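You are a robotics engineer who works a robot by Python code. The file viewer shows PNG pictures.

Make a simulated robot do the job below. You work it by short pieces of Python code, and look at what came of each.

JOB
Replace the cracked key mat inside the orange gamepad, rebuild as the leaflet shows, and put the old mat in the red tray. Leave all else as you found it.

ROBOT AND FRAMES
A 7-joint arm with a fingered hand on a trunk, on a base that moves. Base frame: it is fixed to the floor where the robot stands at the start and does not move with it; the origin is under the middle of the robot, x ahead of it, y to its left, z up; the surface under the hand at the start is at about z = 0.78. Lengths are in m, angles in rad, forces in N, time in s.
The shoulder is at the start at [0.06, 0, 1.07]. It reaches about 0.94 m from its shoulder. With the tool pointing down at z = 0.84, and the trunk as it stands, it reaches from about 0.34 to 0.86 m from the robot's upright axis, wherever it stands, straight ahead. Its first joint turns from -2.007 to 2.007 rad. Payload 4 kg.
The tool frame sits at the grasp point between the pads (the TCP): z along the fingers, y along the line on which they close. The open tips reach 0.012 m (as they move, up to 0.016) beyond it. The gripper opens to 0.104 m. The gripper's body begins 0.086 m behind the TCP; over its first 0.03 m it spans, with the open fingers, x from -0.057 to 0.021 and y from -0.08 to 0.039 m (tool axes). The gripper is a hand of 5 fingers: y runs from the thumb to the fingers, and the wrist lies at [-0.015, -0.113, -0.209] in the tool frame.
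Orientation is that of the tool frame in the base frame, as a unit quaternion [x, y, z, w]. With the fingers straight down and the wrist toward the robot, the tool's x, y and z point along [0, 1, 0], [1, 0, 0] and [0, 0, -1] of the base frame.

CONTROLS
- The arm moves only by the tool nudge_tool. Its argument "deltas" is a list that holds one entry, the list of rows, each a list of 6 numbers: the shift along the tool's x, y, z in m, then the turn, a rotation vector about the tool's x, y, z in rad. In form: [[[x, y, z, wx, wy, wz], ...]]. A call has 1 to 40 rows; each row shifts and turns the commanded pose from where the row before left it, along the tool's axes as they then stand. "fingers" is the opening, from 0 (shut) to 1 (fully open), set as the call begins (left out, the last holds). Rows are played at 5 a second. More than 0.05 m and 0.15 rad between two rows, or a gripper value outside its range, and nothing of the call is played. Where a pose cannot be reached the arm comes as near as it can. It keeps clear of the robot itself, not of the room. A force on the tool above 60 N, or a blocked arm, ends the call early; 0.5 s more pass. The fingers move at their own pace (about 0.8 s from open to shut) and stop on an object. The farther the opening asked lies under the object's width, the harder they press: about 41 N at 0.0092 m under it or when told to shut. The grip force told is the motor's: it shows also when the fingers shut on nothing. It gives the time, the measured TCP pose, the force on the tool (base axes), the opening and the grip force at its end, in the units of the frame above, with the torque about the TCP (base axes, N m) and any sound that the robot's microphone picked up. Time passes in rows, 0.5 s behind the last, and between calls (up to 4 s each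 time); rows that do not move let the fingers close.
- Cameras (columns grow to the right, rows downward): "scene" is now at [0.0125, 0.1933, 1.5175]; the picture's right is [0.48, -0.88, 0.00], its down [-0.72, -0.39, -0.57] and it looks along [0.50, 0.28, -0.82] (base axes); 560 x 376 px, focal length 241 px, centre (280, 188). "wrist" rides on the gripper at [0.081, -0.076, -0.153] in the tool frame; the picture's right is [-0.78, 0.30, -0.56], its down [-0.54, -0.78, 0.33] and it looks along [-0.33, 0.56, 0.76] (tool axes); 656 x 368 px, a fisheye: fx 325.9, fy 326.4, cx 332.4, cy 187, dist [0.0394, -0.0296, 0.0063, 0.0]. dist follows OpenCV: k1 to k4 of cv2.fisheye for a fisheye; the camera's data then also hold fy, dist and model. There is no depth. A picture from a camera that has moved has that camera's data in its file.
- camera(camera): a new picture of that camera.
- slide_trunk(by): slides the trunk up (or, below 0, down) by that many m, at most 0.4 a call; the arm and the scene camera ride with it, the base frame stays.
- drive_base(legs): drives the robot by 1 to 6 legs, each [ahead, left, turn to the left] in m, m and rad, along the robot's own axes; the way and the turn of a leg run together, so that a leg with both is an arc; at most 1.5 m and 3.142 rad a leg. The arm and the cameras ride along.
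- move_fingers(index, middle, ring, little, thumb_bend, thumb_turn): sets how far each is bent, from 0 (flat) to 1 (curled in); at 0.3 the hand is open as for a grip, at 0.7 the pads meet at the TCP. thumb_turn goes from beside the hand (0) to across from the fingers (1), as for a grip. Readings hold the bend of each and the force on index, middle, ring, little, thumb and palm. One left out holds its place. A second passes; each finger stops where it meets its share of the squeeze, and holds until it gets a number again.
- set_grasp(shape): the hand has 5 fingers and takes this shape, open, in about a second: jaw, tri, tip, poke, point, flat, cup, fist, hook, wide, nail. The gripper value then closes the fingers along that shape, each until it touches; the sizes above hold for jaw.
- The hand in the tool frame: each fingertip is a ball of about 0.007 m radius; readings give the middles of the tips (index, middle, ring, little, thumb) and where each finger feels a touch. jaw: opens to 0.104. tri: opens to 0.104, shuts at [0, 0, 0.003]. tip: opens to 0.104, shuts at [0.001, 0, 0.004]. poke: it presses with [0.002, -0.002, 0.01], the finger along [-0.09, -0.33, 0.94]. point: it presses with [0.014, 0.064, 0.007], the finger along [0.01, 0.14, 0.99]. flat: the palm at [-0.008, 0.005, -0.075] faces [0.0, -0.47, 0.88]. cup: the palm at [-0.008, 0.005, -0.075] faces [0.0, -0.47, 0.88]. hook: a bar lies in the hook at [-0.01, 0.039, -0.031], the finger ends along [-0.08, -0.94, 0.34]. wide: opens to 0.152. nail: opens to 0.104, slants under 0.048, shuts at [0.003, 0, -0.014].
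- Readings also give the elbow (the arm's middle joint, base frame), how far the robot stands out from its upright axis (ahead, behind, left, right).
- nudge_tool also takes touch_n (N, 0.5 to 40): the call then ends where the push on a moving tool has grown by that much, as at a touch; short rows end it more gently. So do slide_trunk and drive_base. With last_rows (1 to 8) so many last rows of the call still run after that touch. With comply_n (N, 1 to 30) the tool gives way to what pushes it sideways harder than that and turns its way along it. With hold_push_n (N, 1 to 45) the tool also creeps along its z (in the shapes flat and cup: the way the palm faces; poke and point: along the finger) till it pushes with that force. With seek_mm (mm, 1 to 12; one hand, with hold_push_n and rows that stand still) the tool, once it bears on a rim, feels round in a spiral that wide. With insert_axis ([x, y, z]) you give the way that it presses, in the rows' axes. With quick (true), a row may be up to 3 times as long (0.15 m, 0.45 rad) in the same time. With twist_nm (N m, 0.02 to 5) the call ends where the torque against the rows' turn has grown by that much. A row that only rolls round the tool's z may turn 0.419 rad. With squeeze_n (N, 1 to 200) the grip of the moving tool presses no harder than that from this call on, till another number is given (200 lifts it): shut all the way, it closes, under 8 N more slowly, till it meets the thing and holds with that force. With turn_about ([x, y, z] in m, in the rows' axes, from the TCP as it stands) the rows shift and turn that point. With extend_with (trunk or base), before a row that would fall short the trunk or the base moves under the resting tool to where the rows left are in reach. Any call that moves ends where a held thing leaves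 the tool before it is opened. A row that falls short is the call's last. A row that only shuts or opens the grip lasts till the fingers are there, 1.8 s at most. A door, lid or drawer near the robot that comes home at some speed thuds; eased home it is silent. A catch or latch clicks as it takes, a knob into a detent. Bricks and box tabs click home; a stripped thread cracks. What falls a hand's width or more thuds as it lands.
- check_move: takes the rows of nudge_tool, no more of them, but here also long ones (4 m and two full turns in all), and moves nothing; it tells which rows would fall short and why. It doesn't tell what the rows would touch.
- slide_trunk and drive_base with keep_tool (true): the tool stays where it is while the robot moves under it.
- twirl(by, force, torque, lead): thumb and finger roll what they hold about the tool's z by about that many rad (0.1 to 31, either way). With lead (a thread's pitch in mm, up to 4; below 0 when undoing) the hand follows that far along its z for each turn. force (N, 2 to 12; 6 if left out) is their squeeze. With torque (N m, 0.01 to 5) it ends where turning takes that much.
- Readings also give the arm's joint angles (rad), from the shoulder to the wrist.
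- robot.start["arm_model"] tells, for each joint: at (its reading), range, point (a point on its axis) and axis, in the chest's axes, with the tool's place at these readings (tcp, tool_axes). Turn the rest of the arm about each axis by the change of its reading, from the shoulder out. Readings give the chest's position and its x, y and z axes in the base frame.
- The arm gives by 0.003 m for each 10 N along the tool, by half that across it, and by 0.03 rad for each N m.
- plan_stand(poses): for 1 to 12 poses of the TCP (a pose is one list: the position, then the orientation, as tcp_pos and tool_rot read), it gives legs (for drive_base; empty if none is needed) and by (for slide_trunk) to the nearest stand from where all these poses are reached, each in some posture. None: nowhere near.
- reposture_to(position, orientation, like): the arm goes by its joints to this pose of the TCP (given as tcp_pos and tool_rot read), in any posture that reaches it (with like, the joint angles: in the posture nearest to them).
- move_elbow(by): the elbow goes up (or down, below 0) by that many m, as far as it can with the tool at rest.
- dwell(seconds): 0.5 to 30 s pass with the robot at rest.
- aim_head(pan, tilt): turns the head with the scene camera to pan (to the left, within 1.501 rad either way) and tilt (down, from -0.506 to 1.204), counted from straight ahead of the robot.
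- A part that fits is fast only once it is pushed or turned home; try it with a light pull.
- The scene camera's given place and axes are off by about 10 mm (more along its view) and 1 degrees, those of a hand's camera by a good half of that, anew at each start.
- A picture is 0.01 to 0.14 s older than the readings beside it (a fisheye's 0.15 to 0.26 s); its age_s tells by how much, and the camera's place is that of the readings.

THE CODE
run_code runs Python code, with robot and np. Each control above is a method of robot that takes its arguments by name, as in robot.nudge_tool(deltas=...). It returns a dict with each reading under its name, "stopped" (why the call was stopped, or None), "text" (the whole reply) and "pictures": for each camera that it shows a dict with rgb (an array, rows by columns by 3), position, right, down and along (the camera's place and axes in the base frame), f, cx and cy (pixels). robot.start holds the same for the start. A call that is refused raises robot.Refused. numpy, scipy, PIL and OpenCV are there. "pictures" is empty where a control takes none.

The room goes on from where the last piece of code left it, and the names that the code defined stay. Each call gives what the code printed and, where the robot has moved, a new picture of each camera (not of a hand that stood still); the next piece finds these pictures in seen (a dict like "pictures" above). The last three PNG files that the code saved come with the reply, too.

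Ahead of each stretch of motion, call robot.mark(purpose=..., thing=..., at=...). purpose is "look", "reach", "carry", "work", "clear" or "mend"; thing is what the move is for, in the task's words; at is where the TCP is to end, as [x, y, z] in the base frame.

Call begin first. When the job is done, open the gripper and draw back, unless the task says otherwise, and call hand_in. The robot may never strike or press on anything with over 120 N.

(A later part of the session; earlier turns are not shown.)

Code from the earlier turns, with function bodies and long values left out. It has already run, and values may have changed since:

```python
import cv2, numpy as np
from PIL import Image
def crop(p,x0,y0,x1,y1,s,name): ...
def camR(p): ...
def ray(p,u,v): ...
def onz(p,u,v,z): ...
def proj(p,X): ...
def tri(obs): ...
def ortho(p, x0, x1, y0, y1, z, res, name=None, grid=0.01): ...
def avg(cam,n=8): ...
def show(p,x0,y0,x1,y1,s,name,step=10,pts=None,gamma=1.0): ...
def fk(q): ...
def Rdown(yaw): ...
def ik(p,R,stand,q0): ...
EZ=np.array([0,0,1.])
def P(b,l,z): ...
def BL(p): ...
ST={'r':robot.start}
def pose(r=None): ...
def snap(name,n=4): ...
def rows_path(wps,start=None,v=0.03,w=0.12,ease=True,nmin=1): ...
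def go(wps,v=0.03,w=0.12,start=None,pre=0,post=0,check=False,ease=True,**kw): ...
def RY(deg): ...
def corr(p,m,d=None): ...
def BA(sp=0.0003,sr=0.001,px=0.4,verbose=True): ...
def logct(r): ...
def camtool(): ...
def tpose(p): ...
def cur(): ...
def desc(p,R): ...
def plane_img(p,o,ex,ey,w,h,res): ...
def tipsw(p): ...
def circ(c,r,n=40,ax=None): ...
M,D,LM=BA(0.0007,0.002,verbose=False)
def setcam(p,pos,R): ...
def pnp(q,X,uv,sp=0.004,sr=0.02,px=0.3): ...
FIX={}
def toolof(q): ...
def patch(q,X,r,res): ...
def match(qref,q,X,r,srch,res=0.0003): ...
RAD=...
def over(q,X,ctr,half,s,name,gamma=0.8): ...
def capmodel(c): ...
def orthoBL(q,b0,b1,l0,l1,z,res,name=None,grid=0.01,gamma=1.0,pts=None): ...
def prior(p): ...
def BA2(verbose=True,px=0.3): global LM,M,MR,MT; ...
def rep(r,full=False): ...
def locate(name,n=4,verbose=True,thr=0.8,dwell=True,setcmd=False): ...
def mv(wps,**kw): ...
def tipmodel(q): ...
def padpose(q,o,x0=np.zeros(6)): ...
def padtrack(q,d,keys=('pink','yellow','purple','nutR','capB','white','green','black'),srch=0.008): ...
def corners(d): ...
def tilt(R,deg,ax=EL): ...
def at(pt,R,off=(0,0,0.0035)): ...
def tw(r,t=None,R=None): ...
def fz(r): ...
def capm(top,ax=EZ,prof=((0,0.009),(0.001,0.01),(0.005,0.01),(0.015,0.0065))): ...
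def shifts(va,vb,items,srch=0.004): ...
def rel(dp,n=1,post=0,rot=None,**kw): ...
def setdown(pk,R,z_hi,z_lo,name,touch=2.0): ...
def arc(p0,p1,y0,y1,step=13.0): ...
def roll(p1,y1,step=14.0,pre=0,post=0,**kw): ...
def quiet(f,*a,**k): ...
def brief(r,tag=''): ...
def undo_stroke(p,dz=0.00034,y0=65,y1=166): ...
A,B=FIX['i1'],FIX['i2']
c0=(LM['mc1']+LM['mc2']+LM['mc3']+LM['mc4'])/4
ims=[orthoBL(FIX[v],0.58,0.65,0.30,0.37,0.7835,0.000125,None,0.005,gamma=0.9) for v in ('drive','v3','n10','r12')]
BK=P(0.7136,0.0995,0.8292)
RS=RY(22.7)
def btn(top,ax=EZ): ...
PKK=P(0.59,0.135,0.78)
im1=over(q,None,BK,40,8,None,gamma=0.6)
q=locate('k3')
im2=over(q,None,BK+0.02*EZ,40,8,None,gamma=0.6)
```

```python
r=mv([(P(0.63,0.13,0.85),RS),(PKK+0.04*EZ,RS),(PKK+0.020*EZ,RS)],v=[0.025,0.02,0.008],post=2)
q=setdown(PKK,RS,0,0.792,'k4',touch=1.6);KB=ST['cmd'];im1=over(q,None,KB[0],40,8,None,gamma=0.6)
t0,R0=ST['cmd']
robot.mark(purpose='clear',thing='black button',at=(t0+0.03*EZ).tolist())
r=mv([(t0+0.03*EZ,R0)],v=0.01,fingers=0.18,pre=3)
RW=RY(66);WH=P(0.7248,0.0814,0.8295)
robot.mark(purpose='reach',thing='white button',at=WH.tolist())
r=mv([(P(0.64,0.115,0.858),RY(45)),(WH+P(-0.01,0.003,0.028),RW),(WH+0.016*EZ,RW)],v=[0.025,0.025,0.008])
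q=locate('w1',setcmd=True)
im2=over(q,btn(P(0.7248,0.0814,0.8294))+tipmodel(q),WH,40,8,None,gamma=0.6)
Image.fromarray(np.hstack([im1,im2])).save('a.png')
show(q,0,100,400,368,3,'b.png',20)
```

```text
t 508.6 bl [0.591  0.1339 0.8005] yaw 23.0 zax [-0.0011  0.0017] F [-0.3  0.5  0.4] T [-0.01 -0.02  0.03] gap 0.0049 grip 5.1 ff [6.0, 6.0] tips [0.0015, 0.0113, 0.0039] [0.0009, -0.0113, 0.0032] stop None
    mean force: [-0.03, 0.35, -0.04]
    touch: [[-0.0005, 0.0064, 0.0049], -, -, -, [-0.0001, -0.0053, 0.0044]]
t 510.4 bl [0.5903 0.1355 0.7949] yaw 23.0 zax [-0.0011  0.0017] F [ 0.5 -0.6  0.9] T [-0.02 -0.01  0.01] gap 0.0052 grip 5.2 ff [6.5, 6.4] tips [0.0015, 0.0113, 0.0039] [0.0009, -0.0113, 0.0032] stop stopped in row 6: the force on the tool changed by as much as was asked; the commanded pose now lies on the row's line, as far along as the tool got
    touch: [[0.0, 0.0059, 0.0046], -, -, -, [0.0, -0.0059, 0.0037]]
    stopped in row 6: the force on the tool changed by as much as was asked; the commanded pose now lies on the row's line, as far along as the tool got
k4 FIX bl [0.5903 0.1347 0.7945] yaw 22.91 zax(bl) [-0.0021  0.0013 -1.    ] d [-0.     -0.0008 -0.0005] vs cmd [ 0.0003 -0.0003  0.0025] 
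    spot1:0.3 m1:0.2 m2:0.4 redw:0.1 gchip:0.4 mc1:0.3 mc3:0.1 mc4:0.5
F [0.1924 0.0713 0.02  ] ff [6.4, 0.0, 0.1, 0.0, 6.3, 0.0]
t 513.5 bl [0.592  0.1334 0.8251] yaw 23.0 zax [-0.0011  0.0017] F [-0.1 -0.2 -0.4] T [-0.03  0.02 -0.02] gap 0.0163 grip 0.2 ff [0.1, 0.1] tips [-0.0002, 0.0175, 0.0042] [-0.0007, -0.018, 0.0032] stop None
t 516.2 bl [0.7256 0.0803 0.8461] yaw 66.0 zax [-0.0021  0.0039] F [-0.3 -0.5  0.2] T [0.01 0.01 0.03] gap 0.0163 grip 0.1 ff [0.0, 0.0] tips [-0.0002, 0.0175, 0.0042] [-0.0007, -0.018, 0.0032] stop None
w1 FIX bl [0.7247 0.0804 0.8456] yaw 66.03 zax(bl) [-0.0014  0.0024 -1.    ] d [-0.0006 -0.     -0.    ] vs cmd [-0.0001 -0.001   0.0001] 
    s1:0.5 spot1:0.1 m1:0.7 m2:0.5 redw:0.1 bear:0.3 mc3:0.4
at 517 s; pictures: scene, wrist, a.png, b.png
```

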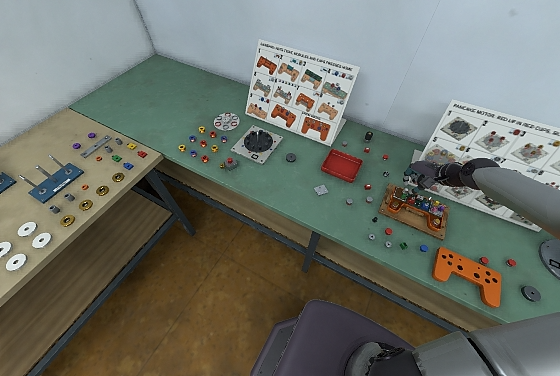

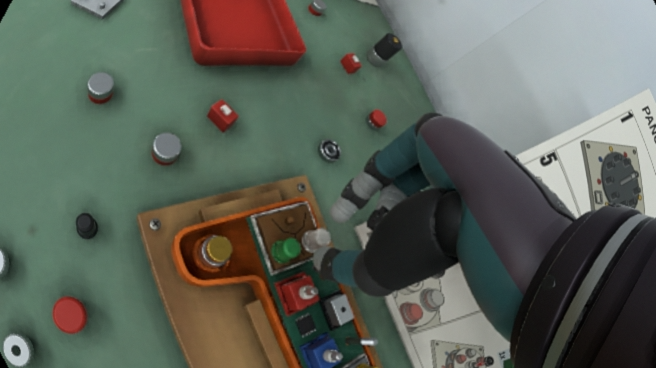

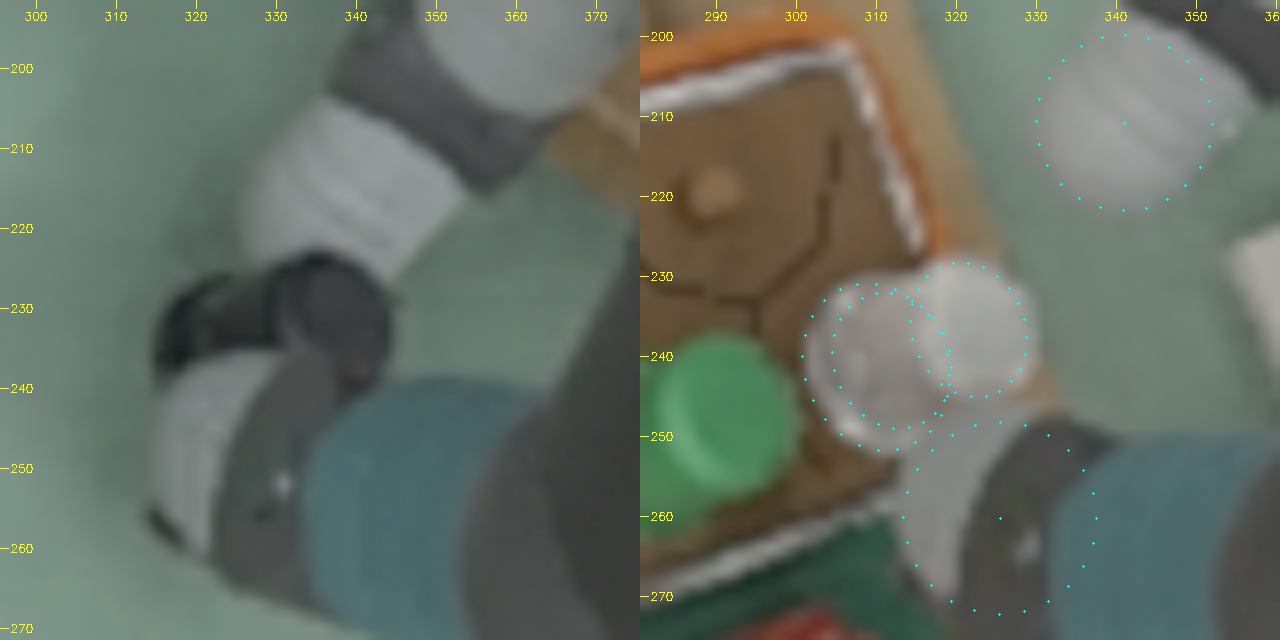

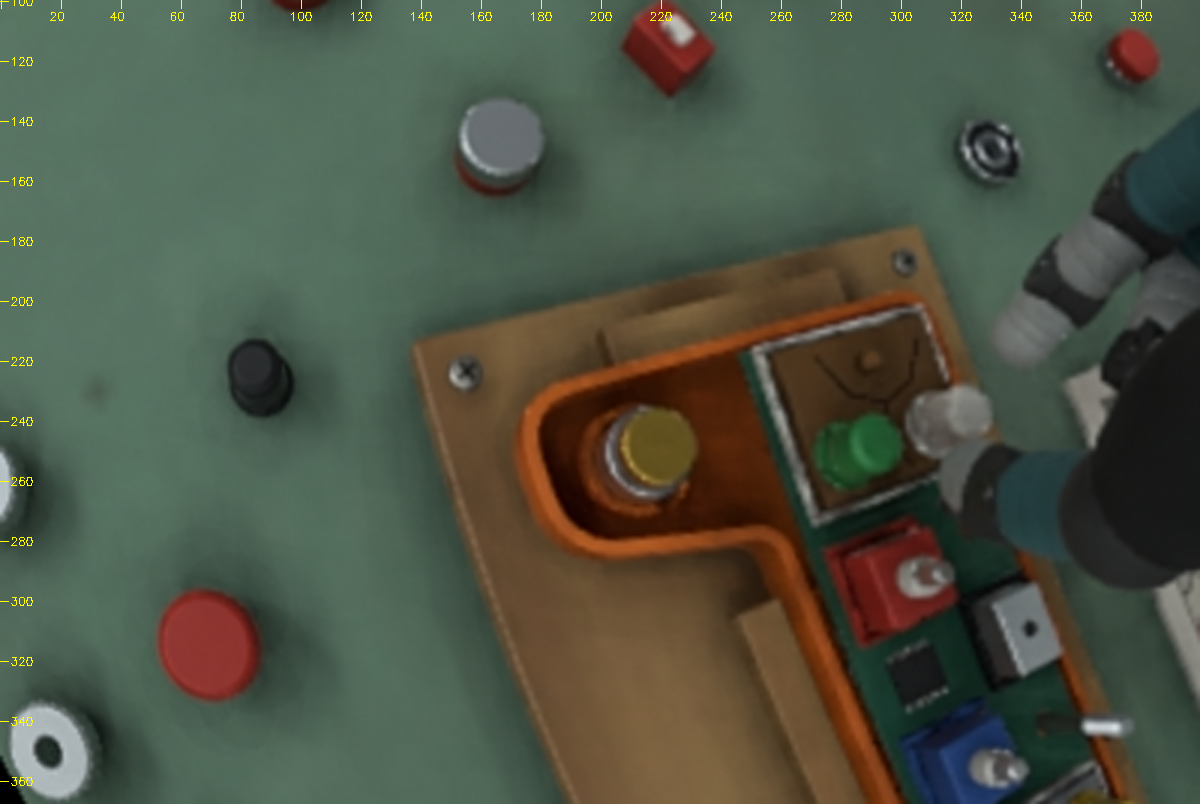

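```python
RW=RY(61);WH=P(0.7256,0.0818,0.8302)
r=mv([(WH+0.008*EZ,RW),(WH,RW)],v=[0.005,0.003],touch_n=2,fingers=0.165)
q=locate('w2')
over(q,btn(P(0.7250,0.0814,0.8294))+tipmodel(q),WH,45,12,'a.png',gamma=0.7)
```

```text
t 518.4 bl [0.7273 0.0808 0.8305] yaw 61.0 zax [ 0.0004 -0.0028] F [-0.3  1.2 -0.8] T [-0.01  0.01  0.04] gap 0.0152 grip 0.0 ff [0.0, 0.1] tips [0.0, 0.0159, 0.0041] [0.0, -0.0178, 0.0026] stop None
w2 FIX bl [0.7248 0.0818 0.8301] yaw 61.00 zax(bl) [ 0.0003 -0.0032 -1.    ] d [-0.0015  0.0007 -0.0005] vs cmd [-0.0008 -0.     -0.0001] 
    s1:0.5 spot1:0.0 m1:0.7 m2:0.4 redw:0.3 mc3:0.3
at 519 s; pictures: scene, wrist, a.png
```

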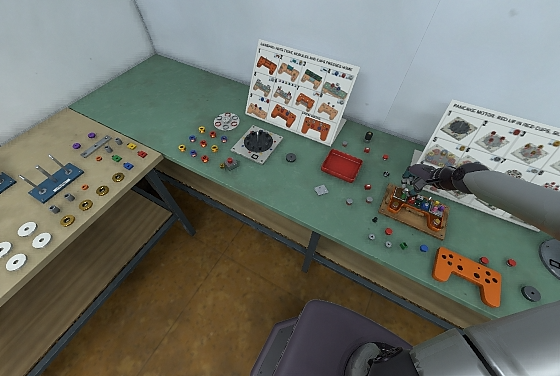

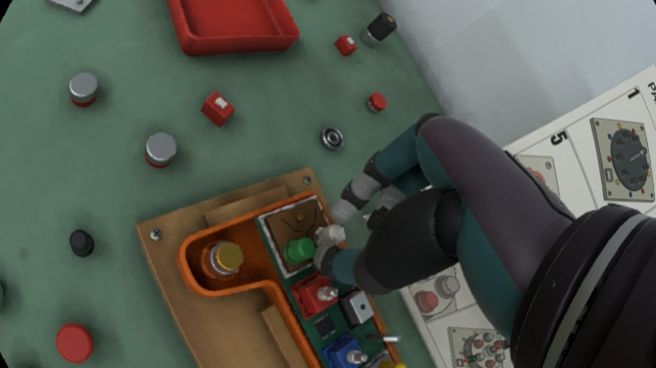

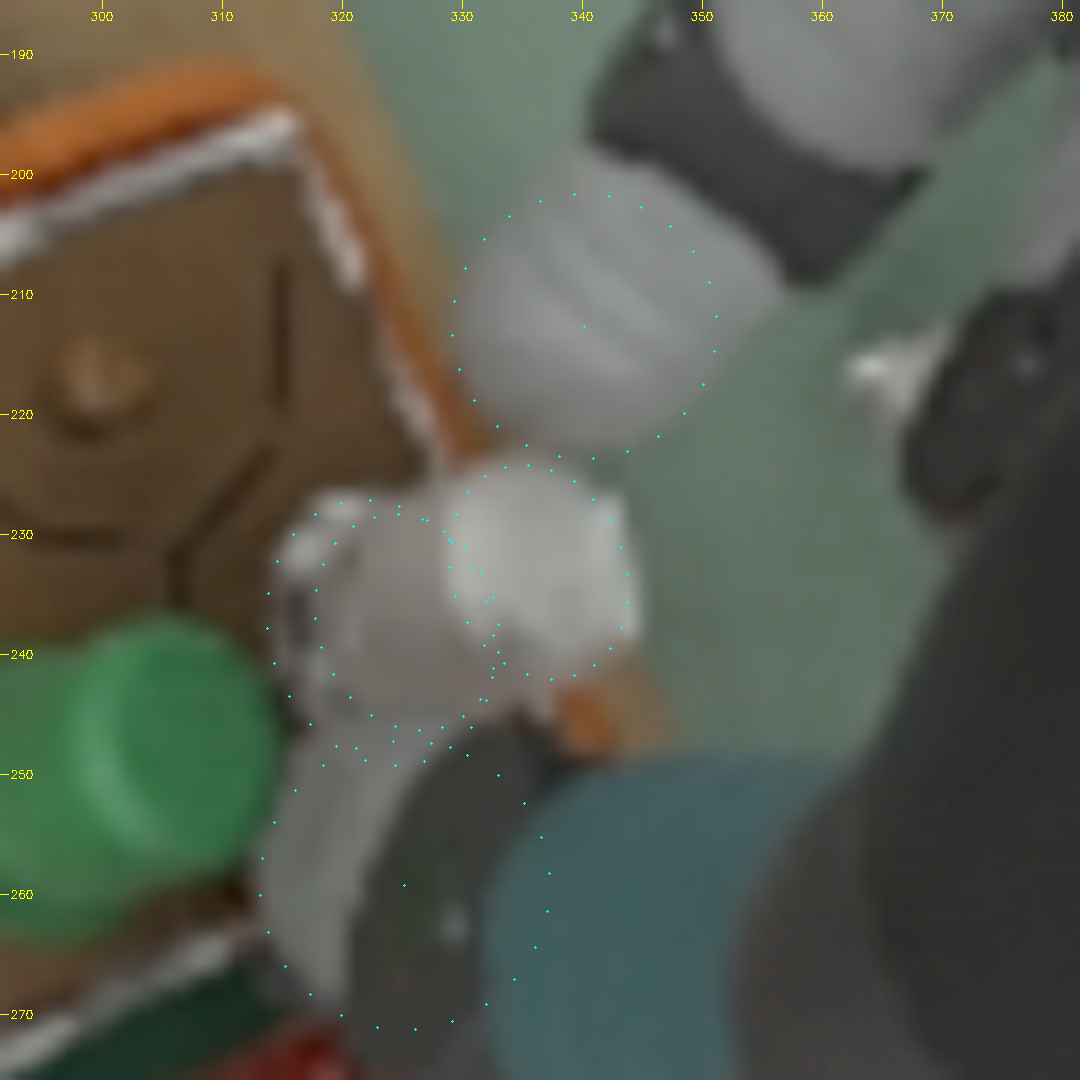

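```python
PKW=P(0.585,0.172,0.78)
robot.mark(purpose='carry',thing='white button',at=(PKW+0.016*EZ).tolist())
r=mv([(WH,RW)],fingers=0.0,squeeze_n=5,post=6)
r=mv([(WH+0.008*EZ,RW),(WH+0.026*EZ,RW)],v=[0.002,0.006],touch_n=2.5)
q=locate('w3');im1=over(q,None,WH+0.02*EZ,40,8,None,gamma=0.7)
ok=0.002<r['finger_gap']<0.009 and not r['stopped']
if ok:
    r=mv([(P(0.63,0.15,0.85),RW),(PKW+0.04*EZ,RW),(PKW+0.020*EZ,RW)],v=[0.025,0.02,0.008],post=2)
    q=setdown(PKW,RW,0,0.793,'w4',touch=1.6);KW=ST['cmd'];im2=over(q,None,KW[0],40,8,None,gamma=0.7)
    Image.fromarray(np.hstack([im1,im2])).save('a.png')
```

```text
t 520.8 bl [0.7273 0.081  0.8306] yaw 61.0 zax [ 0.0004 -0.0028] F [ 0.3 -0.   0. ] T [0.02 0.   0.01] gap 0.0025 grip 5.0 ff [6.6, 6.5] tips [0.0017, 0.0101, 0.0047] [-0.0002, -0.0115, 0.0032] stop None
    mean force: [0.14, 0.08, 0.4]
    touch: [[-0.0001, 0.0061, 0.0047], -, -, -, [-0.001, -0.0057, 0.0035]]
t 523.2 bl [0.7267 0.0808 0.8562] yaw 61.0 zax [ 0.0004 -0.0028] F [-0.4  0.6  0.9] T [ 0.02 -0.01  0.  ] gap 0.0004 grip 5.3 ff [6.5, 6.4] tips [0.0017, 0.0101, 0.0047] [-0.0004, -0.0121, 0.0036] stop None
    touch: [[-0.0001, 0.0055, 0.0046], -, -, -, [-0.0012, -0.0061, 0.0031]]
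w3 FIX bl [0.7252 0.0816 0.8561] yaw 61.01 zax(bl) [-0.0001 -0.0026 -1.    ] d [-0.0009  0.0003 -0.0001] vs cmd [-0.0004 -0.0002 -0.0001] 
    s1:0.4 spot1:0.2 m1:0.6 m2:0.1 redw:0.0 bear:0.1 mc2:0.4 mc3:0.5 mc4:0.3
at 524 s; pictures: scene, wrist
```

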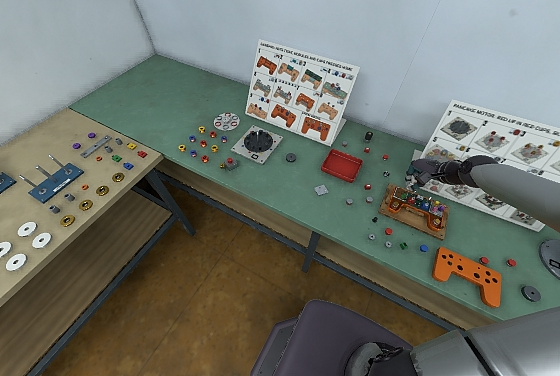

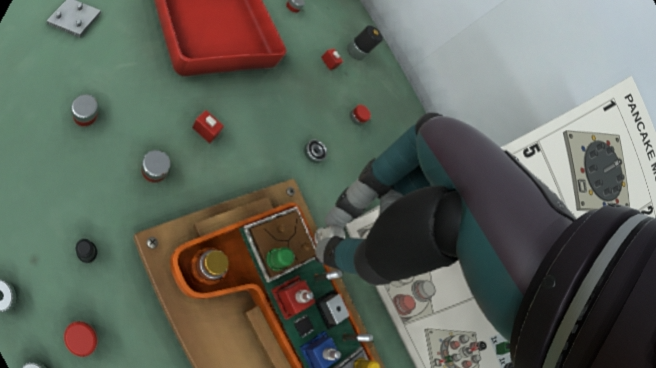

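```python
r=mv([(P(0.63,0.15,0.85),RW),(PKW+0.04*EZ,RW),(PKW+0.020*EZ,RW)],v=[0.025,0.02,0.008],post=2)
q=setdown(PKW,RW,0,0.793,'w4',touch=1.6);KW=ST['cmd'];im2=over(q,None,KW[0],40,8,None,gamma=0.7)
t0,R0=ST['cmd']
robot.mark(purpose='clear',thing='white button',at=(t0+0.03*EZ).tolist())
r=mv([(t0+0.03*EZ,R0)],v=0.01,fingers=0.18,pre=3)
RG=RY(28);GR=P(0.7011,0.082,0.8295)
robot.mark(purpose='reach',thing='green button',at=GR.tolist())
r=mv([(P(0.63,0.135,0.858),RY(42)),(GR+P(-0.01,0.006,0.028),RG),(GR+0.016*EZ,RG)],v=[0.025,0.025,0.008])
q=locate('g1',setcmd=True)
im3=over(q,btn(P(0.7011,0.082,0.8295))+tipmodel(q),GR,40,8,None,gamma=0.7)
Image.fromarray(np.hstack([im2,im3])).save('a.png')
```

```text
t 526.8 bl [0.5857 0.1724 0.799 ] yaw 61.0 zax [ 0.002 -0.004] F [-0.5  1.3  0.8] T [-0.03  0.03 -0.04] gap 0.0 grip 5.2 ff [6.7, 6.7] tips [0.0017, 0.0101, 0.0047] [-0.0004, -0.0121, 0.0036] stop None
    mean force: [-0.2, -0.09, 0.11]
    touch: [[-0.0006, 0.0059, 0.0048], -, -, -, [-0.0005, -0.0058, 0.0043]]
t 528.3 bl [0.5858 0.1725 0.7961] yaw 61.0 zax [ 0.002 -0.004] F [0.6 0.3 0.9] T [-0.02 -0.03  0.  ] gap 0.0 grip 4.7 ff [6.8, 6.6] tips [0.0017, 0.0101, 0.0047] [-0.0004, -0.0121, 0.0036] stop stopped in row 5: the force on the tool changed by as much as was asked; the commanded pose now lies on the row's line, as far along as the tool got
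    touch: [[-0.0003, 0.0063, 0.0048], -, -, -, [-0.0004, -0.0061, 0.0043]]
    stopped in row 5: the force on the tool changed by as much as was asked; the commanded pose now lies on the row's line, as far along as the tool got
w4 FIX bl [0.5858 0.172  0.7956] yaw 60.98 zax(bl) [ 0.0007 -0.0035 -1.    ] d [ 0.     -0.0015 -0.0008] vs cmd [ 0.0008 -0.      0.0026] 
    spot1:0.2 m2:1.0 mc2:0.3 mc3:0.1 mc4:0.6
F [0.1595 0.2259 0.04  ] ff [6.7, 0.0, 0.0, 0.0, 6.7, 0.0]
t 531.5 bl [0.5854 0.1741 0.8251] yaw 61.0 zax [-0.0008 -0.0044] F [ 0.1  0.2 -0.3] T [-0.02  0.01  0.  ] gap 0.0178 grip 0.0 ff [0.0, 0.0] tips [-0.0007, 0.0166, 0.004] [-0.0005, -0.0174, 0.0029] stop None
t 534.2 bl [0.7008 0.0825 0.8451] yaw 28.0 zax [0.0004 0.0028] F [-0.2  1.  -1. ] T [-0.04  0.04  0.  ] gap 0.0178 grip 0.0 ff [0.2, 0.1] tips [-0.0007, 0.0166, 0.004] [-0.0005, -0.0174, 0.0029] stop None
g1 FIX bl [0.7004 0.0829 0.8451] yaw 27.97 zax(bl) [ 0.0019  0.0015 -1.    ] d [-0.0004  0.0005 -0.0004] vs cmd [-0.0007  0.0009 -0.0004] 
    s1:0.1 m1:0.4 m2:0.1 redw:0.3
at 535 s; pictures: scene, wrist, a.png
```

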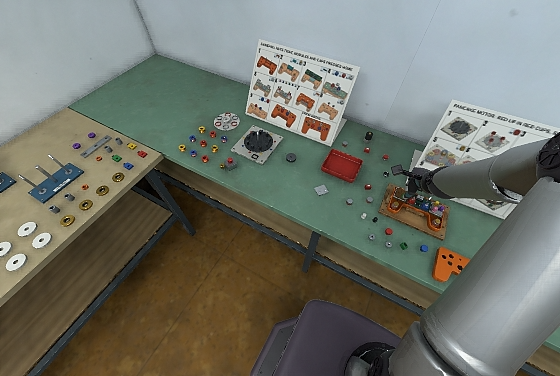

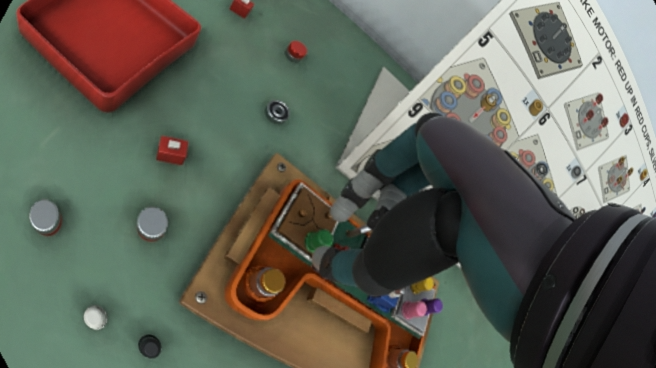

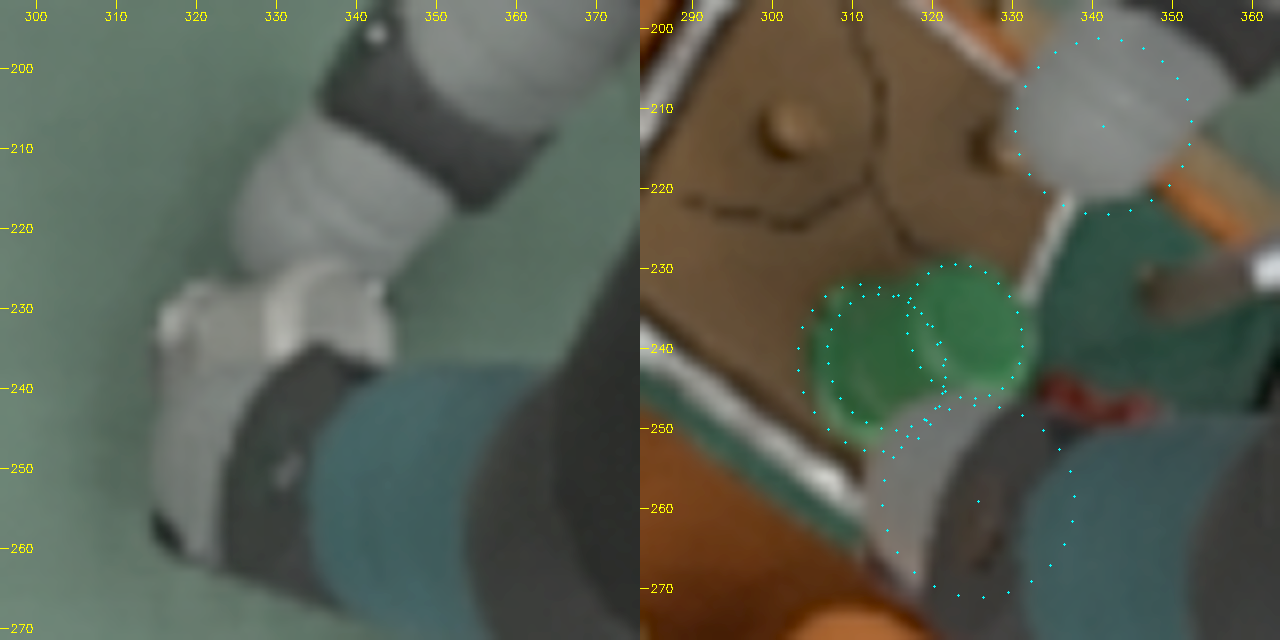

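```python
GR=P(0.7016,0.0815,0.8298);PKG=P(0.57,0.205,0.78)
r=mv([(GR+0.008*EZ,RG),(GR,RG)],v=[0.005,0.003],touch_n=2)
q=locate('g2');im1=over(q,btn(P(0.7014,0.0815,0.8294))+tipmodel(q),GR,40,8,None,gamma=0.7)
robot.mark(purpose='carry',thing='green button',at=(PKG+0.016*EZ).tolist())
def held(r,lo,hi):
    import re
    m=re.search(r'touch: (.*)',r['text'])
    if not m: return False
    pts=re.findall(r'\[(-?[\d.]+), (-?[\d.]+), (-?[\d.]+)\]',m.group(1))
    if len(pts)<2: return False
    w=np.linalg.norm(np.array(pts[0],float)-np.array(pts[-1],float));return lo<w<hi
if not r['stopped']:
    r=mv([(GR,RG)],fingers=0.0,squeeze_n=5,post=6)
    r=mv([(GR+0.008*EZ,RG),(GR+0.026*EZ,RG)],v=[0.002,0.006],touch_n=2.5)
    q=locate('g3');im2=over(q,None,GR+0.02*EZ,40,8,None,gamma=0.7)
    Image.fromarray(np.hstack([im1,im2])).save('a.png')
    if held(r,0.009,0.014) and not r['stopped']:
        r=mv([(P(0.62,0.165,0.85),RG),(PKG+0.04*EZ,RG),(PKG+0.020*EZ,RG)],v=[0.025,0.02,0.008],post=2)
        q=setdown(PKG,RG,0,0.793,'g4',touch=1.6);KG=ST['cmd'];over(q,None,KG[0],40,8,'b.png',gamma=0.7)
```

```text
t 536.2 bl [0.7032 0.0796 0.8307] yaw 28.0 zax [0. 0.] F [-0.9 -0.3 -0.4] T [0.01 0.01 0.  ] gap 0.0178 grip 0.1 ff [0.0, 0.0] tips [-0.0007, 0.0166, 0.004] [-0.0005, -0.0174, 0.0029] stop None
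g2 FIX bl [0.7013 0.0815 0.8306] yaw 27.95 zax(bl) [ 0.0021  0.0007 -1.    ] d [-0.0011  0.0003 -0.0003] vs cmd [-0.0003 -0.      0.0008] 
    s1:0.1 m1:0.4 m2:0.1 redw:0.4
t 538.7 bl [0.7032 0.0797 0.8307] yaw 28.0 zax [0.0016 0.0012] F [ 0.2  0.5 -0.2] T [-0.01  0.03 -0.02] gap 0.0069 grip 4.5 ff [5.3, 5.4] tips [0.0012, 0.0115, 0.0041] [-0.0004, -0.0109, 0.0028] stop None
    mean force: [0.01, -0.03, 0.2]
    touch: [[0.0007, 0.007, 0.0047], -, -, -, [0.001, -0.0048, 0.0033]]
t 541.0 bl [0.7023 0.0812 0.8565] yaw 27.9 zax [0. 0.] F [-0.   0.4 -0.7] T [ 0.03 -0.04  0.  ] gap 0.0087 grip 5.5 ff [5.3, 5.4] tips [0.0012, 0.0115, 0.0041] [0.0008, -0.0102, 0.0027] stop None
    touch: [[0.0014, 0.0071, 0.0039], -, -, -, [0.0009, -0.0049, 0.0033]]
g3 FIX bl [0.7012 0.0813 0.8562] yaw 27.89 zax(bl) [ 0.0025  0.0016 -1.    ] d [-0.0009  0.0004 -0.0002] vs cmd [-0.0004 -0.0002  0.0004] 
    s1:0.1 s3:0.5 m1:0.4 m2:0.1 redw:0.4
t 544.7 bl [0.5693 0.2053 0.7998] yaw 27.9 zax [-0.0076 -0.0031] F [ 0.4 -0.1  1.2] T [0.01 0.01 0.  ] gap 0.007 grip 4.6 ff [5.2, 5.1] tips [0.0012, 0.0115, 0.0041] [0.0002, -0.0114, 0.0034] stop None
    mean force: [0.08, 0.17, 0.15]
    touch: [[-0.0002, 0.007, 0.0044], -, -, -, [0.0005, -0.0049, 0.0033]]
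t 546.4 bl [0.5714 0.2048 0.7961] yaw 27.9 zax [-0.0076 -0.0031] F [-0.6 -0.3  0.3] T [ 0.01 -0.03  0.  ] gap 0.0074 grip 4.9 ff [5.4, 5.3] tips [0.0012, 0.0115, 0.0041] [0.0002, -0.0114, 0.0034] stop stopped in row 5: the force on the tool changed by as much as was asked; the commanded pose now lies on the row's line, as far along as the tool got
    touch: [[0.0002, 0.0068, 0.0038], -, -, -, [0.0008, -0.0046, 0.0027]]
    stopped in row 5: the force on the tool changed by as much as was asked; the commanded pose now lies on the row's line, as far along as the tool got
g4 FIX bl [0.5703 0.2043 0.7956] yaw 27.94 zax(bl) [-0.0055 -0.0028 -1.    ] d [-0.0009 -0.0008  0.0002] vs cmd [ 0.0003 -0.0007  0.0026] 
    spot1:0.1 m2:1.5 redw:0.2 bear:0.2 mc1:0.7 mc2:0.4 mc3:0.4 mc4:0.4
F [-0.1321 -0.3675  0.92  ] ff [5.3, 0.0, 0.0, 0.1, 5.3, 0.0]
at 547 s; pictures: scene, wrist, a.png, b.png
```

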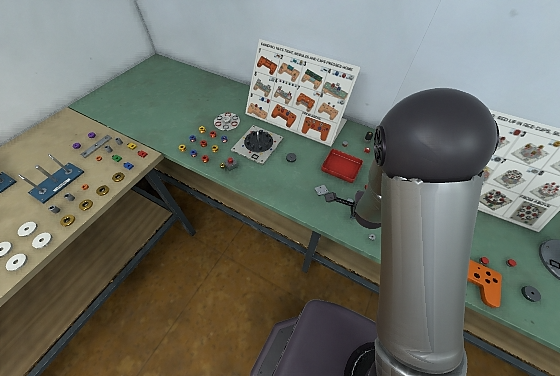

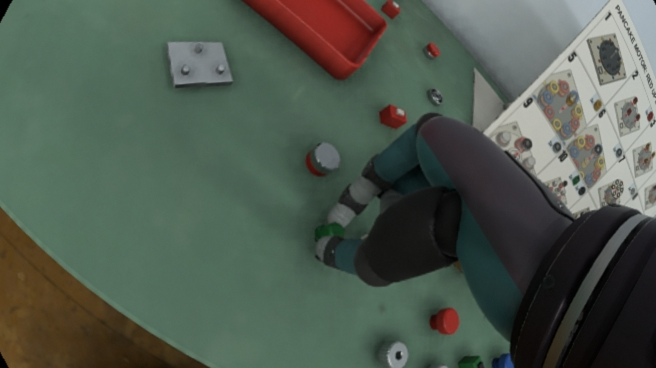

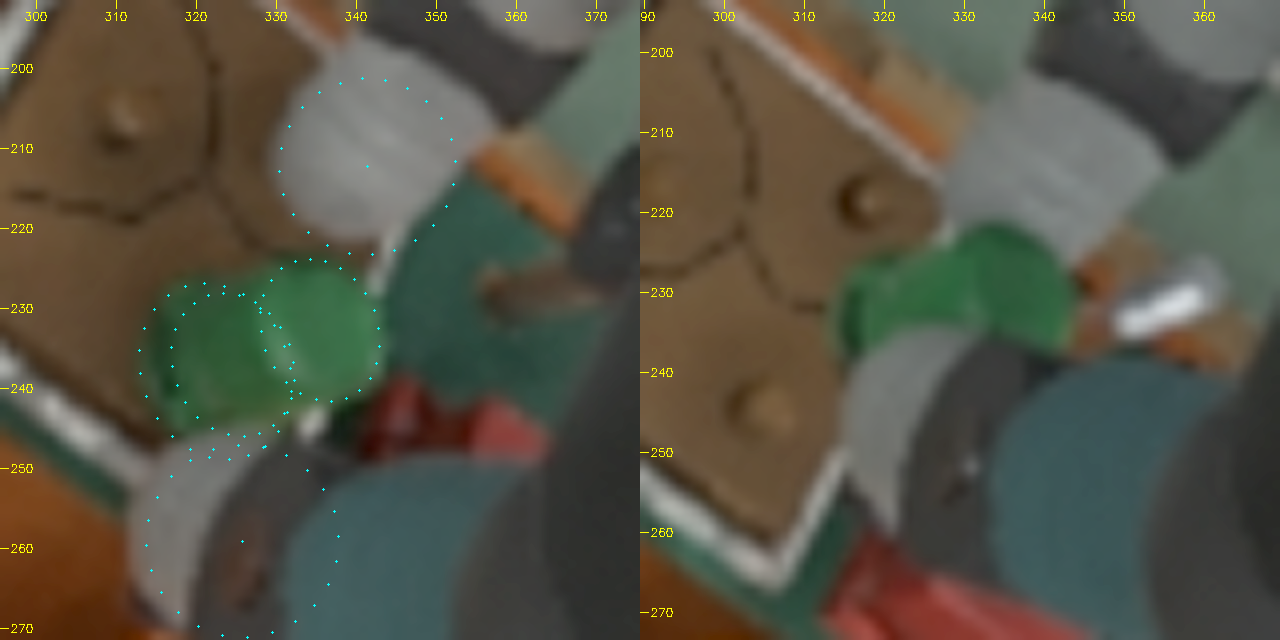

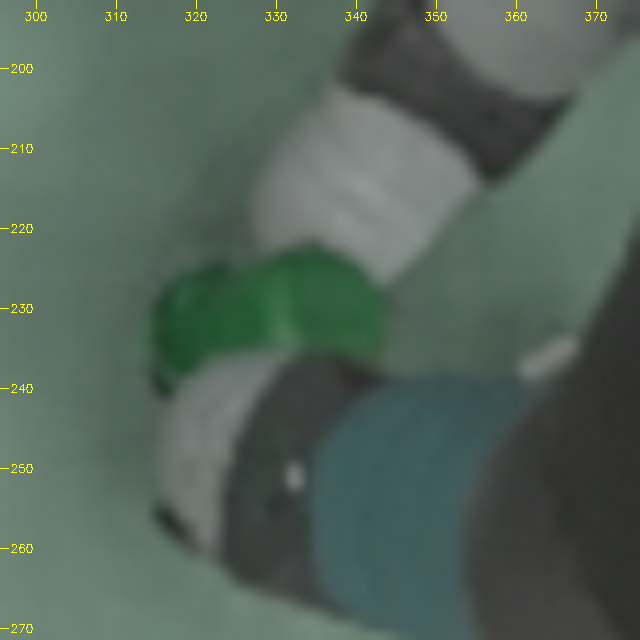

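```python
t0,R0=ST['cmd']
robot.mark(purpose='clear',thing='green button',at=(t0+0.03*EZ).tolist())
r=mv([(t0+0.03*EZ,R0)],v=0.01,fingers=0.18,pre=3)
MT0=P(0.7133,0.090,0.814)
robot.mark(purpose='reach',thing='cracked key mat',at=(MT0+0.004*EZ).tolist())
r=mv([(P(0.63,0.16,0.87),RS)],v=0.025)
r=rep(robot.set_grasp(shape='nail'));print(r['fingertips'])
r=mv([(MT0+0.036*EZ,RS)],v=0.025,fingers=0.46);print(r['fingertips'],r['bend'])
q=locate('m1',n=8,setcmd=True)
over(q,tipmodel(q),MT0+0.02*EZ,85,7,'a.png',gamma=0.7)
orthoBL(q,0.68,0.745,0.055,0.125,0.814,0.00008,'b.png',0.005,gamma=0.7)
```

```text
t 549.8 bl [0.5706 0.203  0.8256] yaw 27.9 zax [-0.0076 -0.0031] F [ 0.6 -0.2 -0.3] T [0.02 0.01 0.01] gap 0.0159 grip 0.1 ff [0.1, 0.0] tips [0.0002, 0.0158, 0.0036] [0.0002, -0.018, 0.0031] stop None
t 551.6 bl [0.6291 0.1592 0.87  ] yaw 22.7 zax [0.005  0.0033] F [ 0.2 -0.2 -0.5] T [ 0.01 -0.03  0.02] gap 0.0167 grip 0.0 ff [0.1, 0.1] tips [0.0001, 0.0173, 0.005] [0.0002, -0.018, 0.0031] stop None
t 552.5 bl [0.629  0.1591 0.8699] yaw 22.7 zax [0.005  0.0033] F [ 0.6 -0.5  0.5] T [-0.05  0.    0.02] gap 0.0959 grip 0.1 ff [0.0, 0.0] tips [0.0001, 0.0558, 0.003] [0.0002, -0.058, 0.0019] stop None
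[[0.0001, 0.0558, 0.003], [-0.009, -0.0038, -0.0458], [-0.0251, -0.0064, -0.0559], [-0.0355, -0.0081, -0.0614], [0.0002, -0.058, 0.0019]]
t 554.5 bl [0.7131 0.089  0.85  ] yaw 22.7 zax [0.0056 0.0061] F [-0.7 -0.4 -0.5] T [-0.01  0.   -0.03] gap 0.0483 grip 0.1 ff [0.1, 0.0] tips [0.001, 0.0312, -0.0136] [0.0005, -0.0315, -0.0139] stop None
[[0.001, 0.0312, -0.0136], [-0.009, -0.0038, -0.0458], [-0.0251, -0.0064, -0.0559], [-0.0355, -0.0081, -0.0614], [0.0005, -0.0315, -0.0139]] [0.6, 0.93, 0.95, 0.96, 0.38, 1.0]
m1 FIX bl [0.7123 0.0897 0.8498] yaw 22.73 zax(bl) [ 0.007   0.0047 -1.    ] d [-0.0006  0.0001 -0.0003] vs cmd [-0.001  -0.0003 -0.0002] 
    s1:0.2 m2:0.1 redw:0.4
at 555 s; pictures: scene, wrist, a.png, b.png
```

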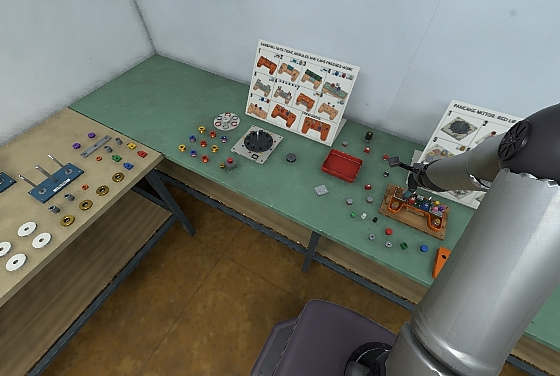

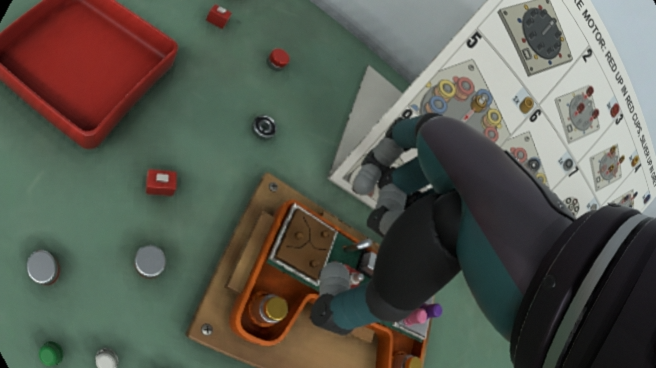

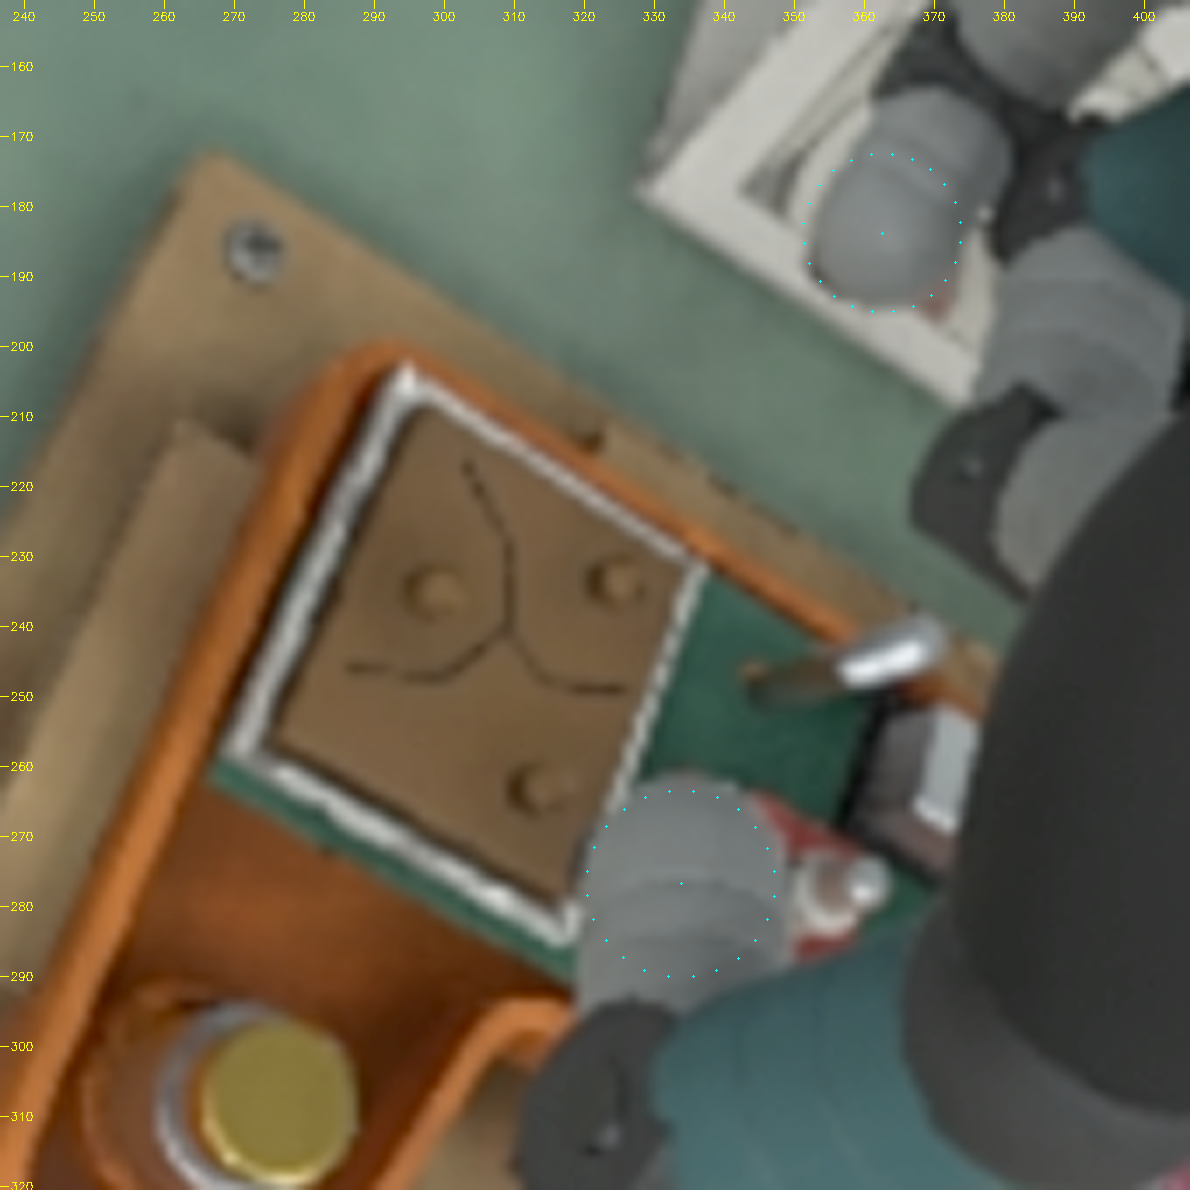

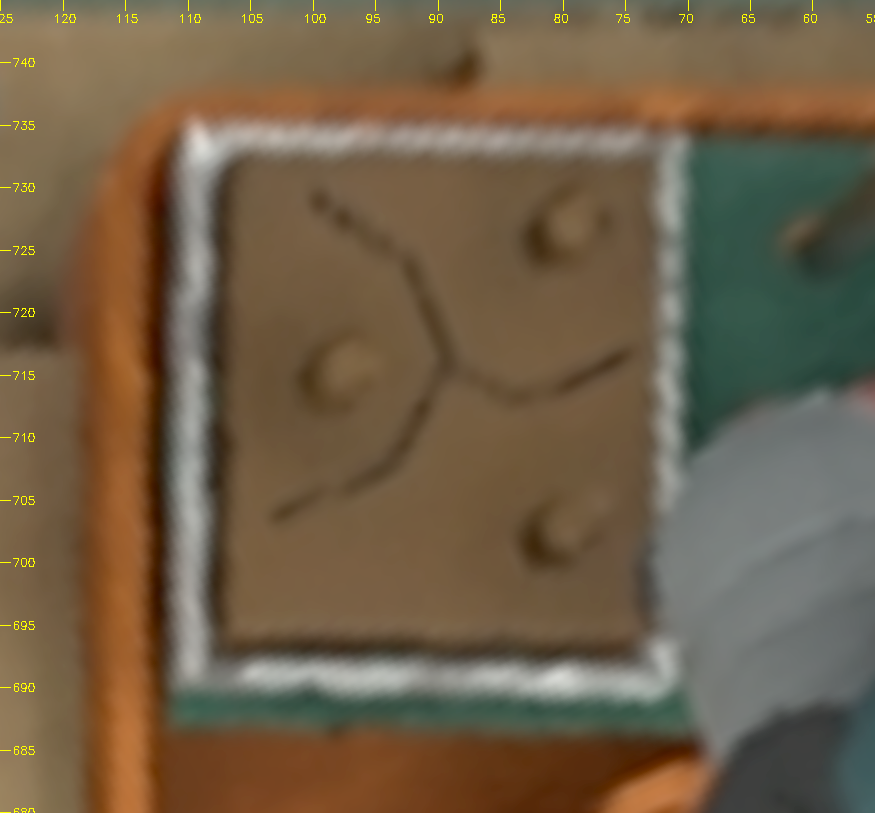

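```python
PG=P(0.7134,0.0812,0.814)
r=mv([(PG+0.012*EZ,RS),(PG+0.003*EZ,RS)],v=[0.01,0.004],fingers=0.325,touch_n=2)
q=locate('m2',setcmd=True);im1=over(q,tipmodel(q),PG+0.008*EZ,55,6,None,gamma=0.7)
Image.fromarray(im1).save('a.png');tw(ST['r'])
```

```text
t 557.4 bl [0.7142 0.0833 0.8171] yaw 22.7 zax [-0.0006 -0.0028] F [0.3 0.5 0.9] T [ 0.01 -0.    0.01] gap 0.0343 grip 0.1 ff [0.0, 0.0] tips [0.0021, 0.024, -0.0136] [0.0003, -0.0259, -0.0151] stop None
m2 FIX bl [0.7132 0.0824 0.8174] yaw 22.74 zax(bl) [-0.0014 -0.0031 -1.    ] d [-0.0007 -0.0003  0.0001] vs cmd [-0.0002  0.0012  0.0004] 
    s1:0.3 redw:0.3
bend [0.69, 0.93, 0.95, 0.96, 0.49, 1.0] ff [0.0, 0.0, 0.1, 0.1, 0.0, 0.0] F [0.5, 0.2, 0.4]
[[0.7372 0.0846 0.831 ]
 [0.7094 0.0735 0.8633]
 [0.7069 0.0575 0.8734]
 [0.7052 0.0453 0.879 ]
 [0.6873 0.0827 0.8326]]
at 558 s; pictures: scene, wrist, a.png
```

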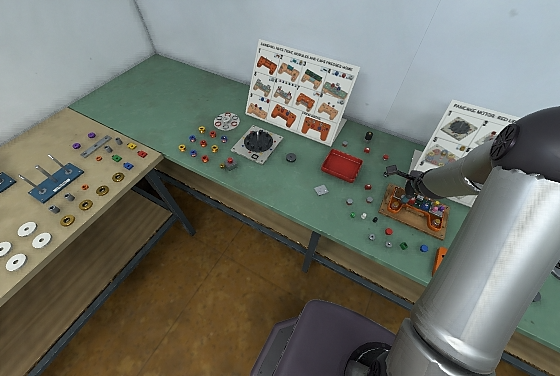

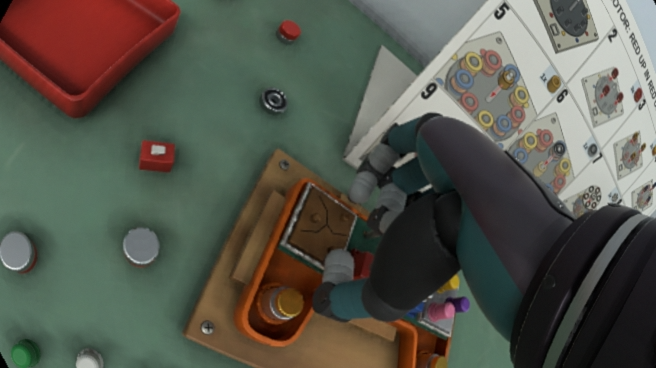

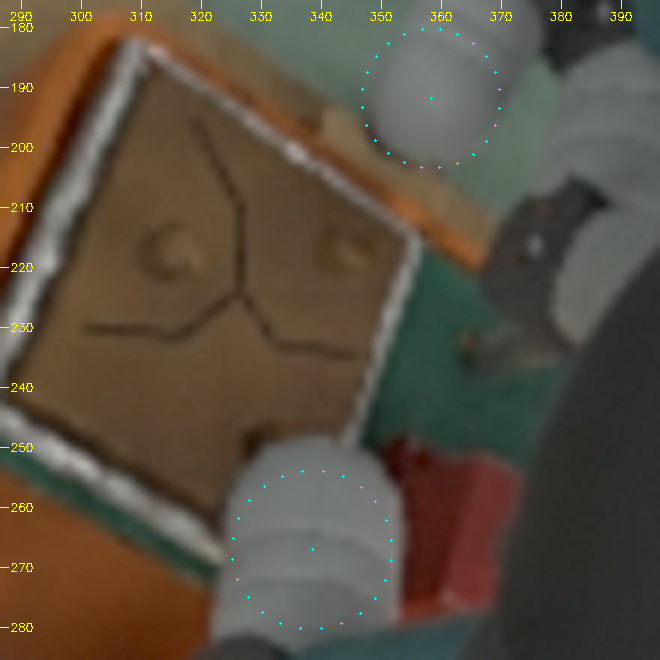

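```python
import inspect
print(ST.keys())
print(BL(ST['cmd'][0]))
print(RAD)
```

```text
dict_keys(['r', 'cmd', 'dp', 'dR', 'fix', 'q', 'lastobs'])
[0.7132 0.0824 0.8174]
{'s1': 0.005, 's2': 0.005, 's3': 0.0045, 'spot1': 0.007, 'spot2': 0.006, 'm1': 0.009, 'm2': 0.009, 'redw': 0.005, 'gchip': 0.0065, 'bear': 0.009, 'mc1': 0.006, 'mc2': 0.006, 'mc3': 0.006, 'mc4': 0.006}
at 558 s; pictures: none, as the robot has not moved
```

```python
q=locate('om0')
tw(ST['r'],*ST['fix'])
pegs=[P(0.7013,0.0815,0.818),P(0.7249,0.0814,0.818),P(0.7138,0.0994,0.818)]
over(q,tipmodel(q)+[np.array(pegs)],P(0.7134,0.0812,0.815),110,4,'a.png',0.7)
Image.fromarray(q['rgb']).save('b.png')
Image.fromarray(avg('scene',2)['rgb'] if isinstance(avg('scene',1),dict) else avg('scene',2)).resize((1120,752),Image.BICUBIC).save('c.png')
print(ST['r']['text'])
```

```text
om0 FIX bl [0.7133 0.0824 0.8174] yaw 22.71 zax(bl) [-0.0015 -0.0032 -1.    ] d [-0.0006 -0.0003  0.    ] vs cmd [ 0.0001 -0.     -0.    ] 
    s1:0.3 m1:0.5 redw:0.6
bend [0.69, 0.93, 0.95, 0.96, 0.49, 1.0] ff [0.0, 0.0, 0.0, 0.1, 0.0, 0.0] F [0.7, -0.2, 0.2]
[[0.7373 0.0845 0.831 ]
 [0.7095 0.0735 0.8633]
 [0.707  0.0574 0.8734]
 [0.7053 0.0453 0.879 ]
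 [0.6874 0.0827 0.8326]]
time: 558.5
tcp_pos: [0.6268, 0.3526, 0.8172]
tool_rot: [0.554, 0.832, -0.001, 0.001]
wrist_force: [0.7, -0.2, 0.2]
mean force: [-0.25, 0.17, 0.02]
wrist_torque: [0.02, 0.0, -0.01]
finger_gap: 0.0343
grip_force: 0.2
shape: nail
bend: [0.69, 0.93, 0.95, 0.96, 0.49, 1.0]
finger forces: [0.0, 0.0, 0.0, 0.1, 0.0, 0.0]
fingertips: [[0.0021, 0.024, -0.0136], [-0.009, -0.0038, -0.0458], [-0.0251, -0.0064, -0.0559], [-0.0373, -0.0081, -0.0614], [0.0003, -0.0259, -0.0151]]
joint angles: [-0.079, 0.773, -0.045, 1.775, -0.003, -0.052, 0.054]
elbow: [0.3474, 0.2187, 1.3167]
trunk travel left (down, up): [-0.647, 0.343]
robot x, y, heading: [0.0703, 0.0859, 0.392]
stands out: [0.68, 0.276, 0.277, 0.276]
chest position: [0.0734, 0.0857, 1.0678]
chest axes: [[0.9242, 0.382, -0.0017], [-0.382, 0.9242, -0.0008], [0.0013, 0.0014, 1.0]]
head pan, tilt: [0.501, 0.956]
at 558 s; pictures: scene, wrist, a.png, b.png, c.png
```

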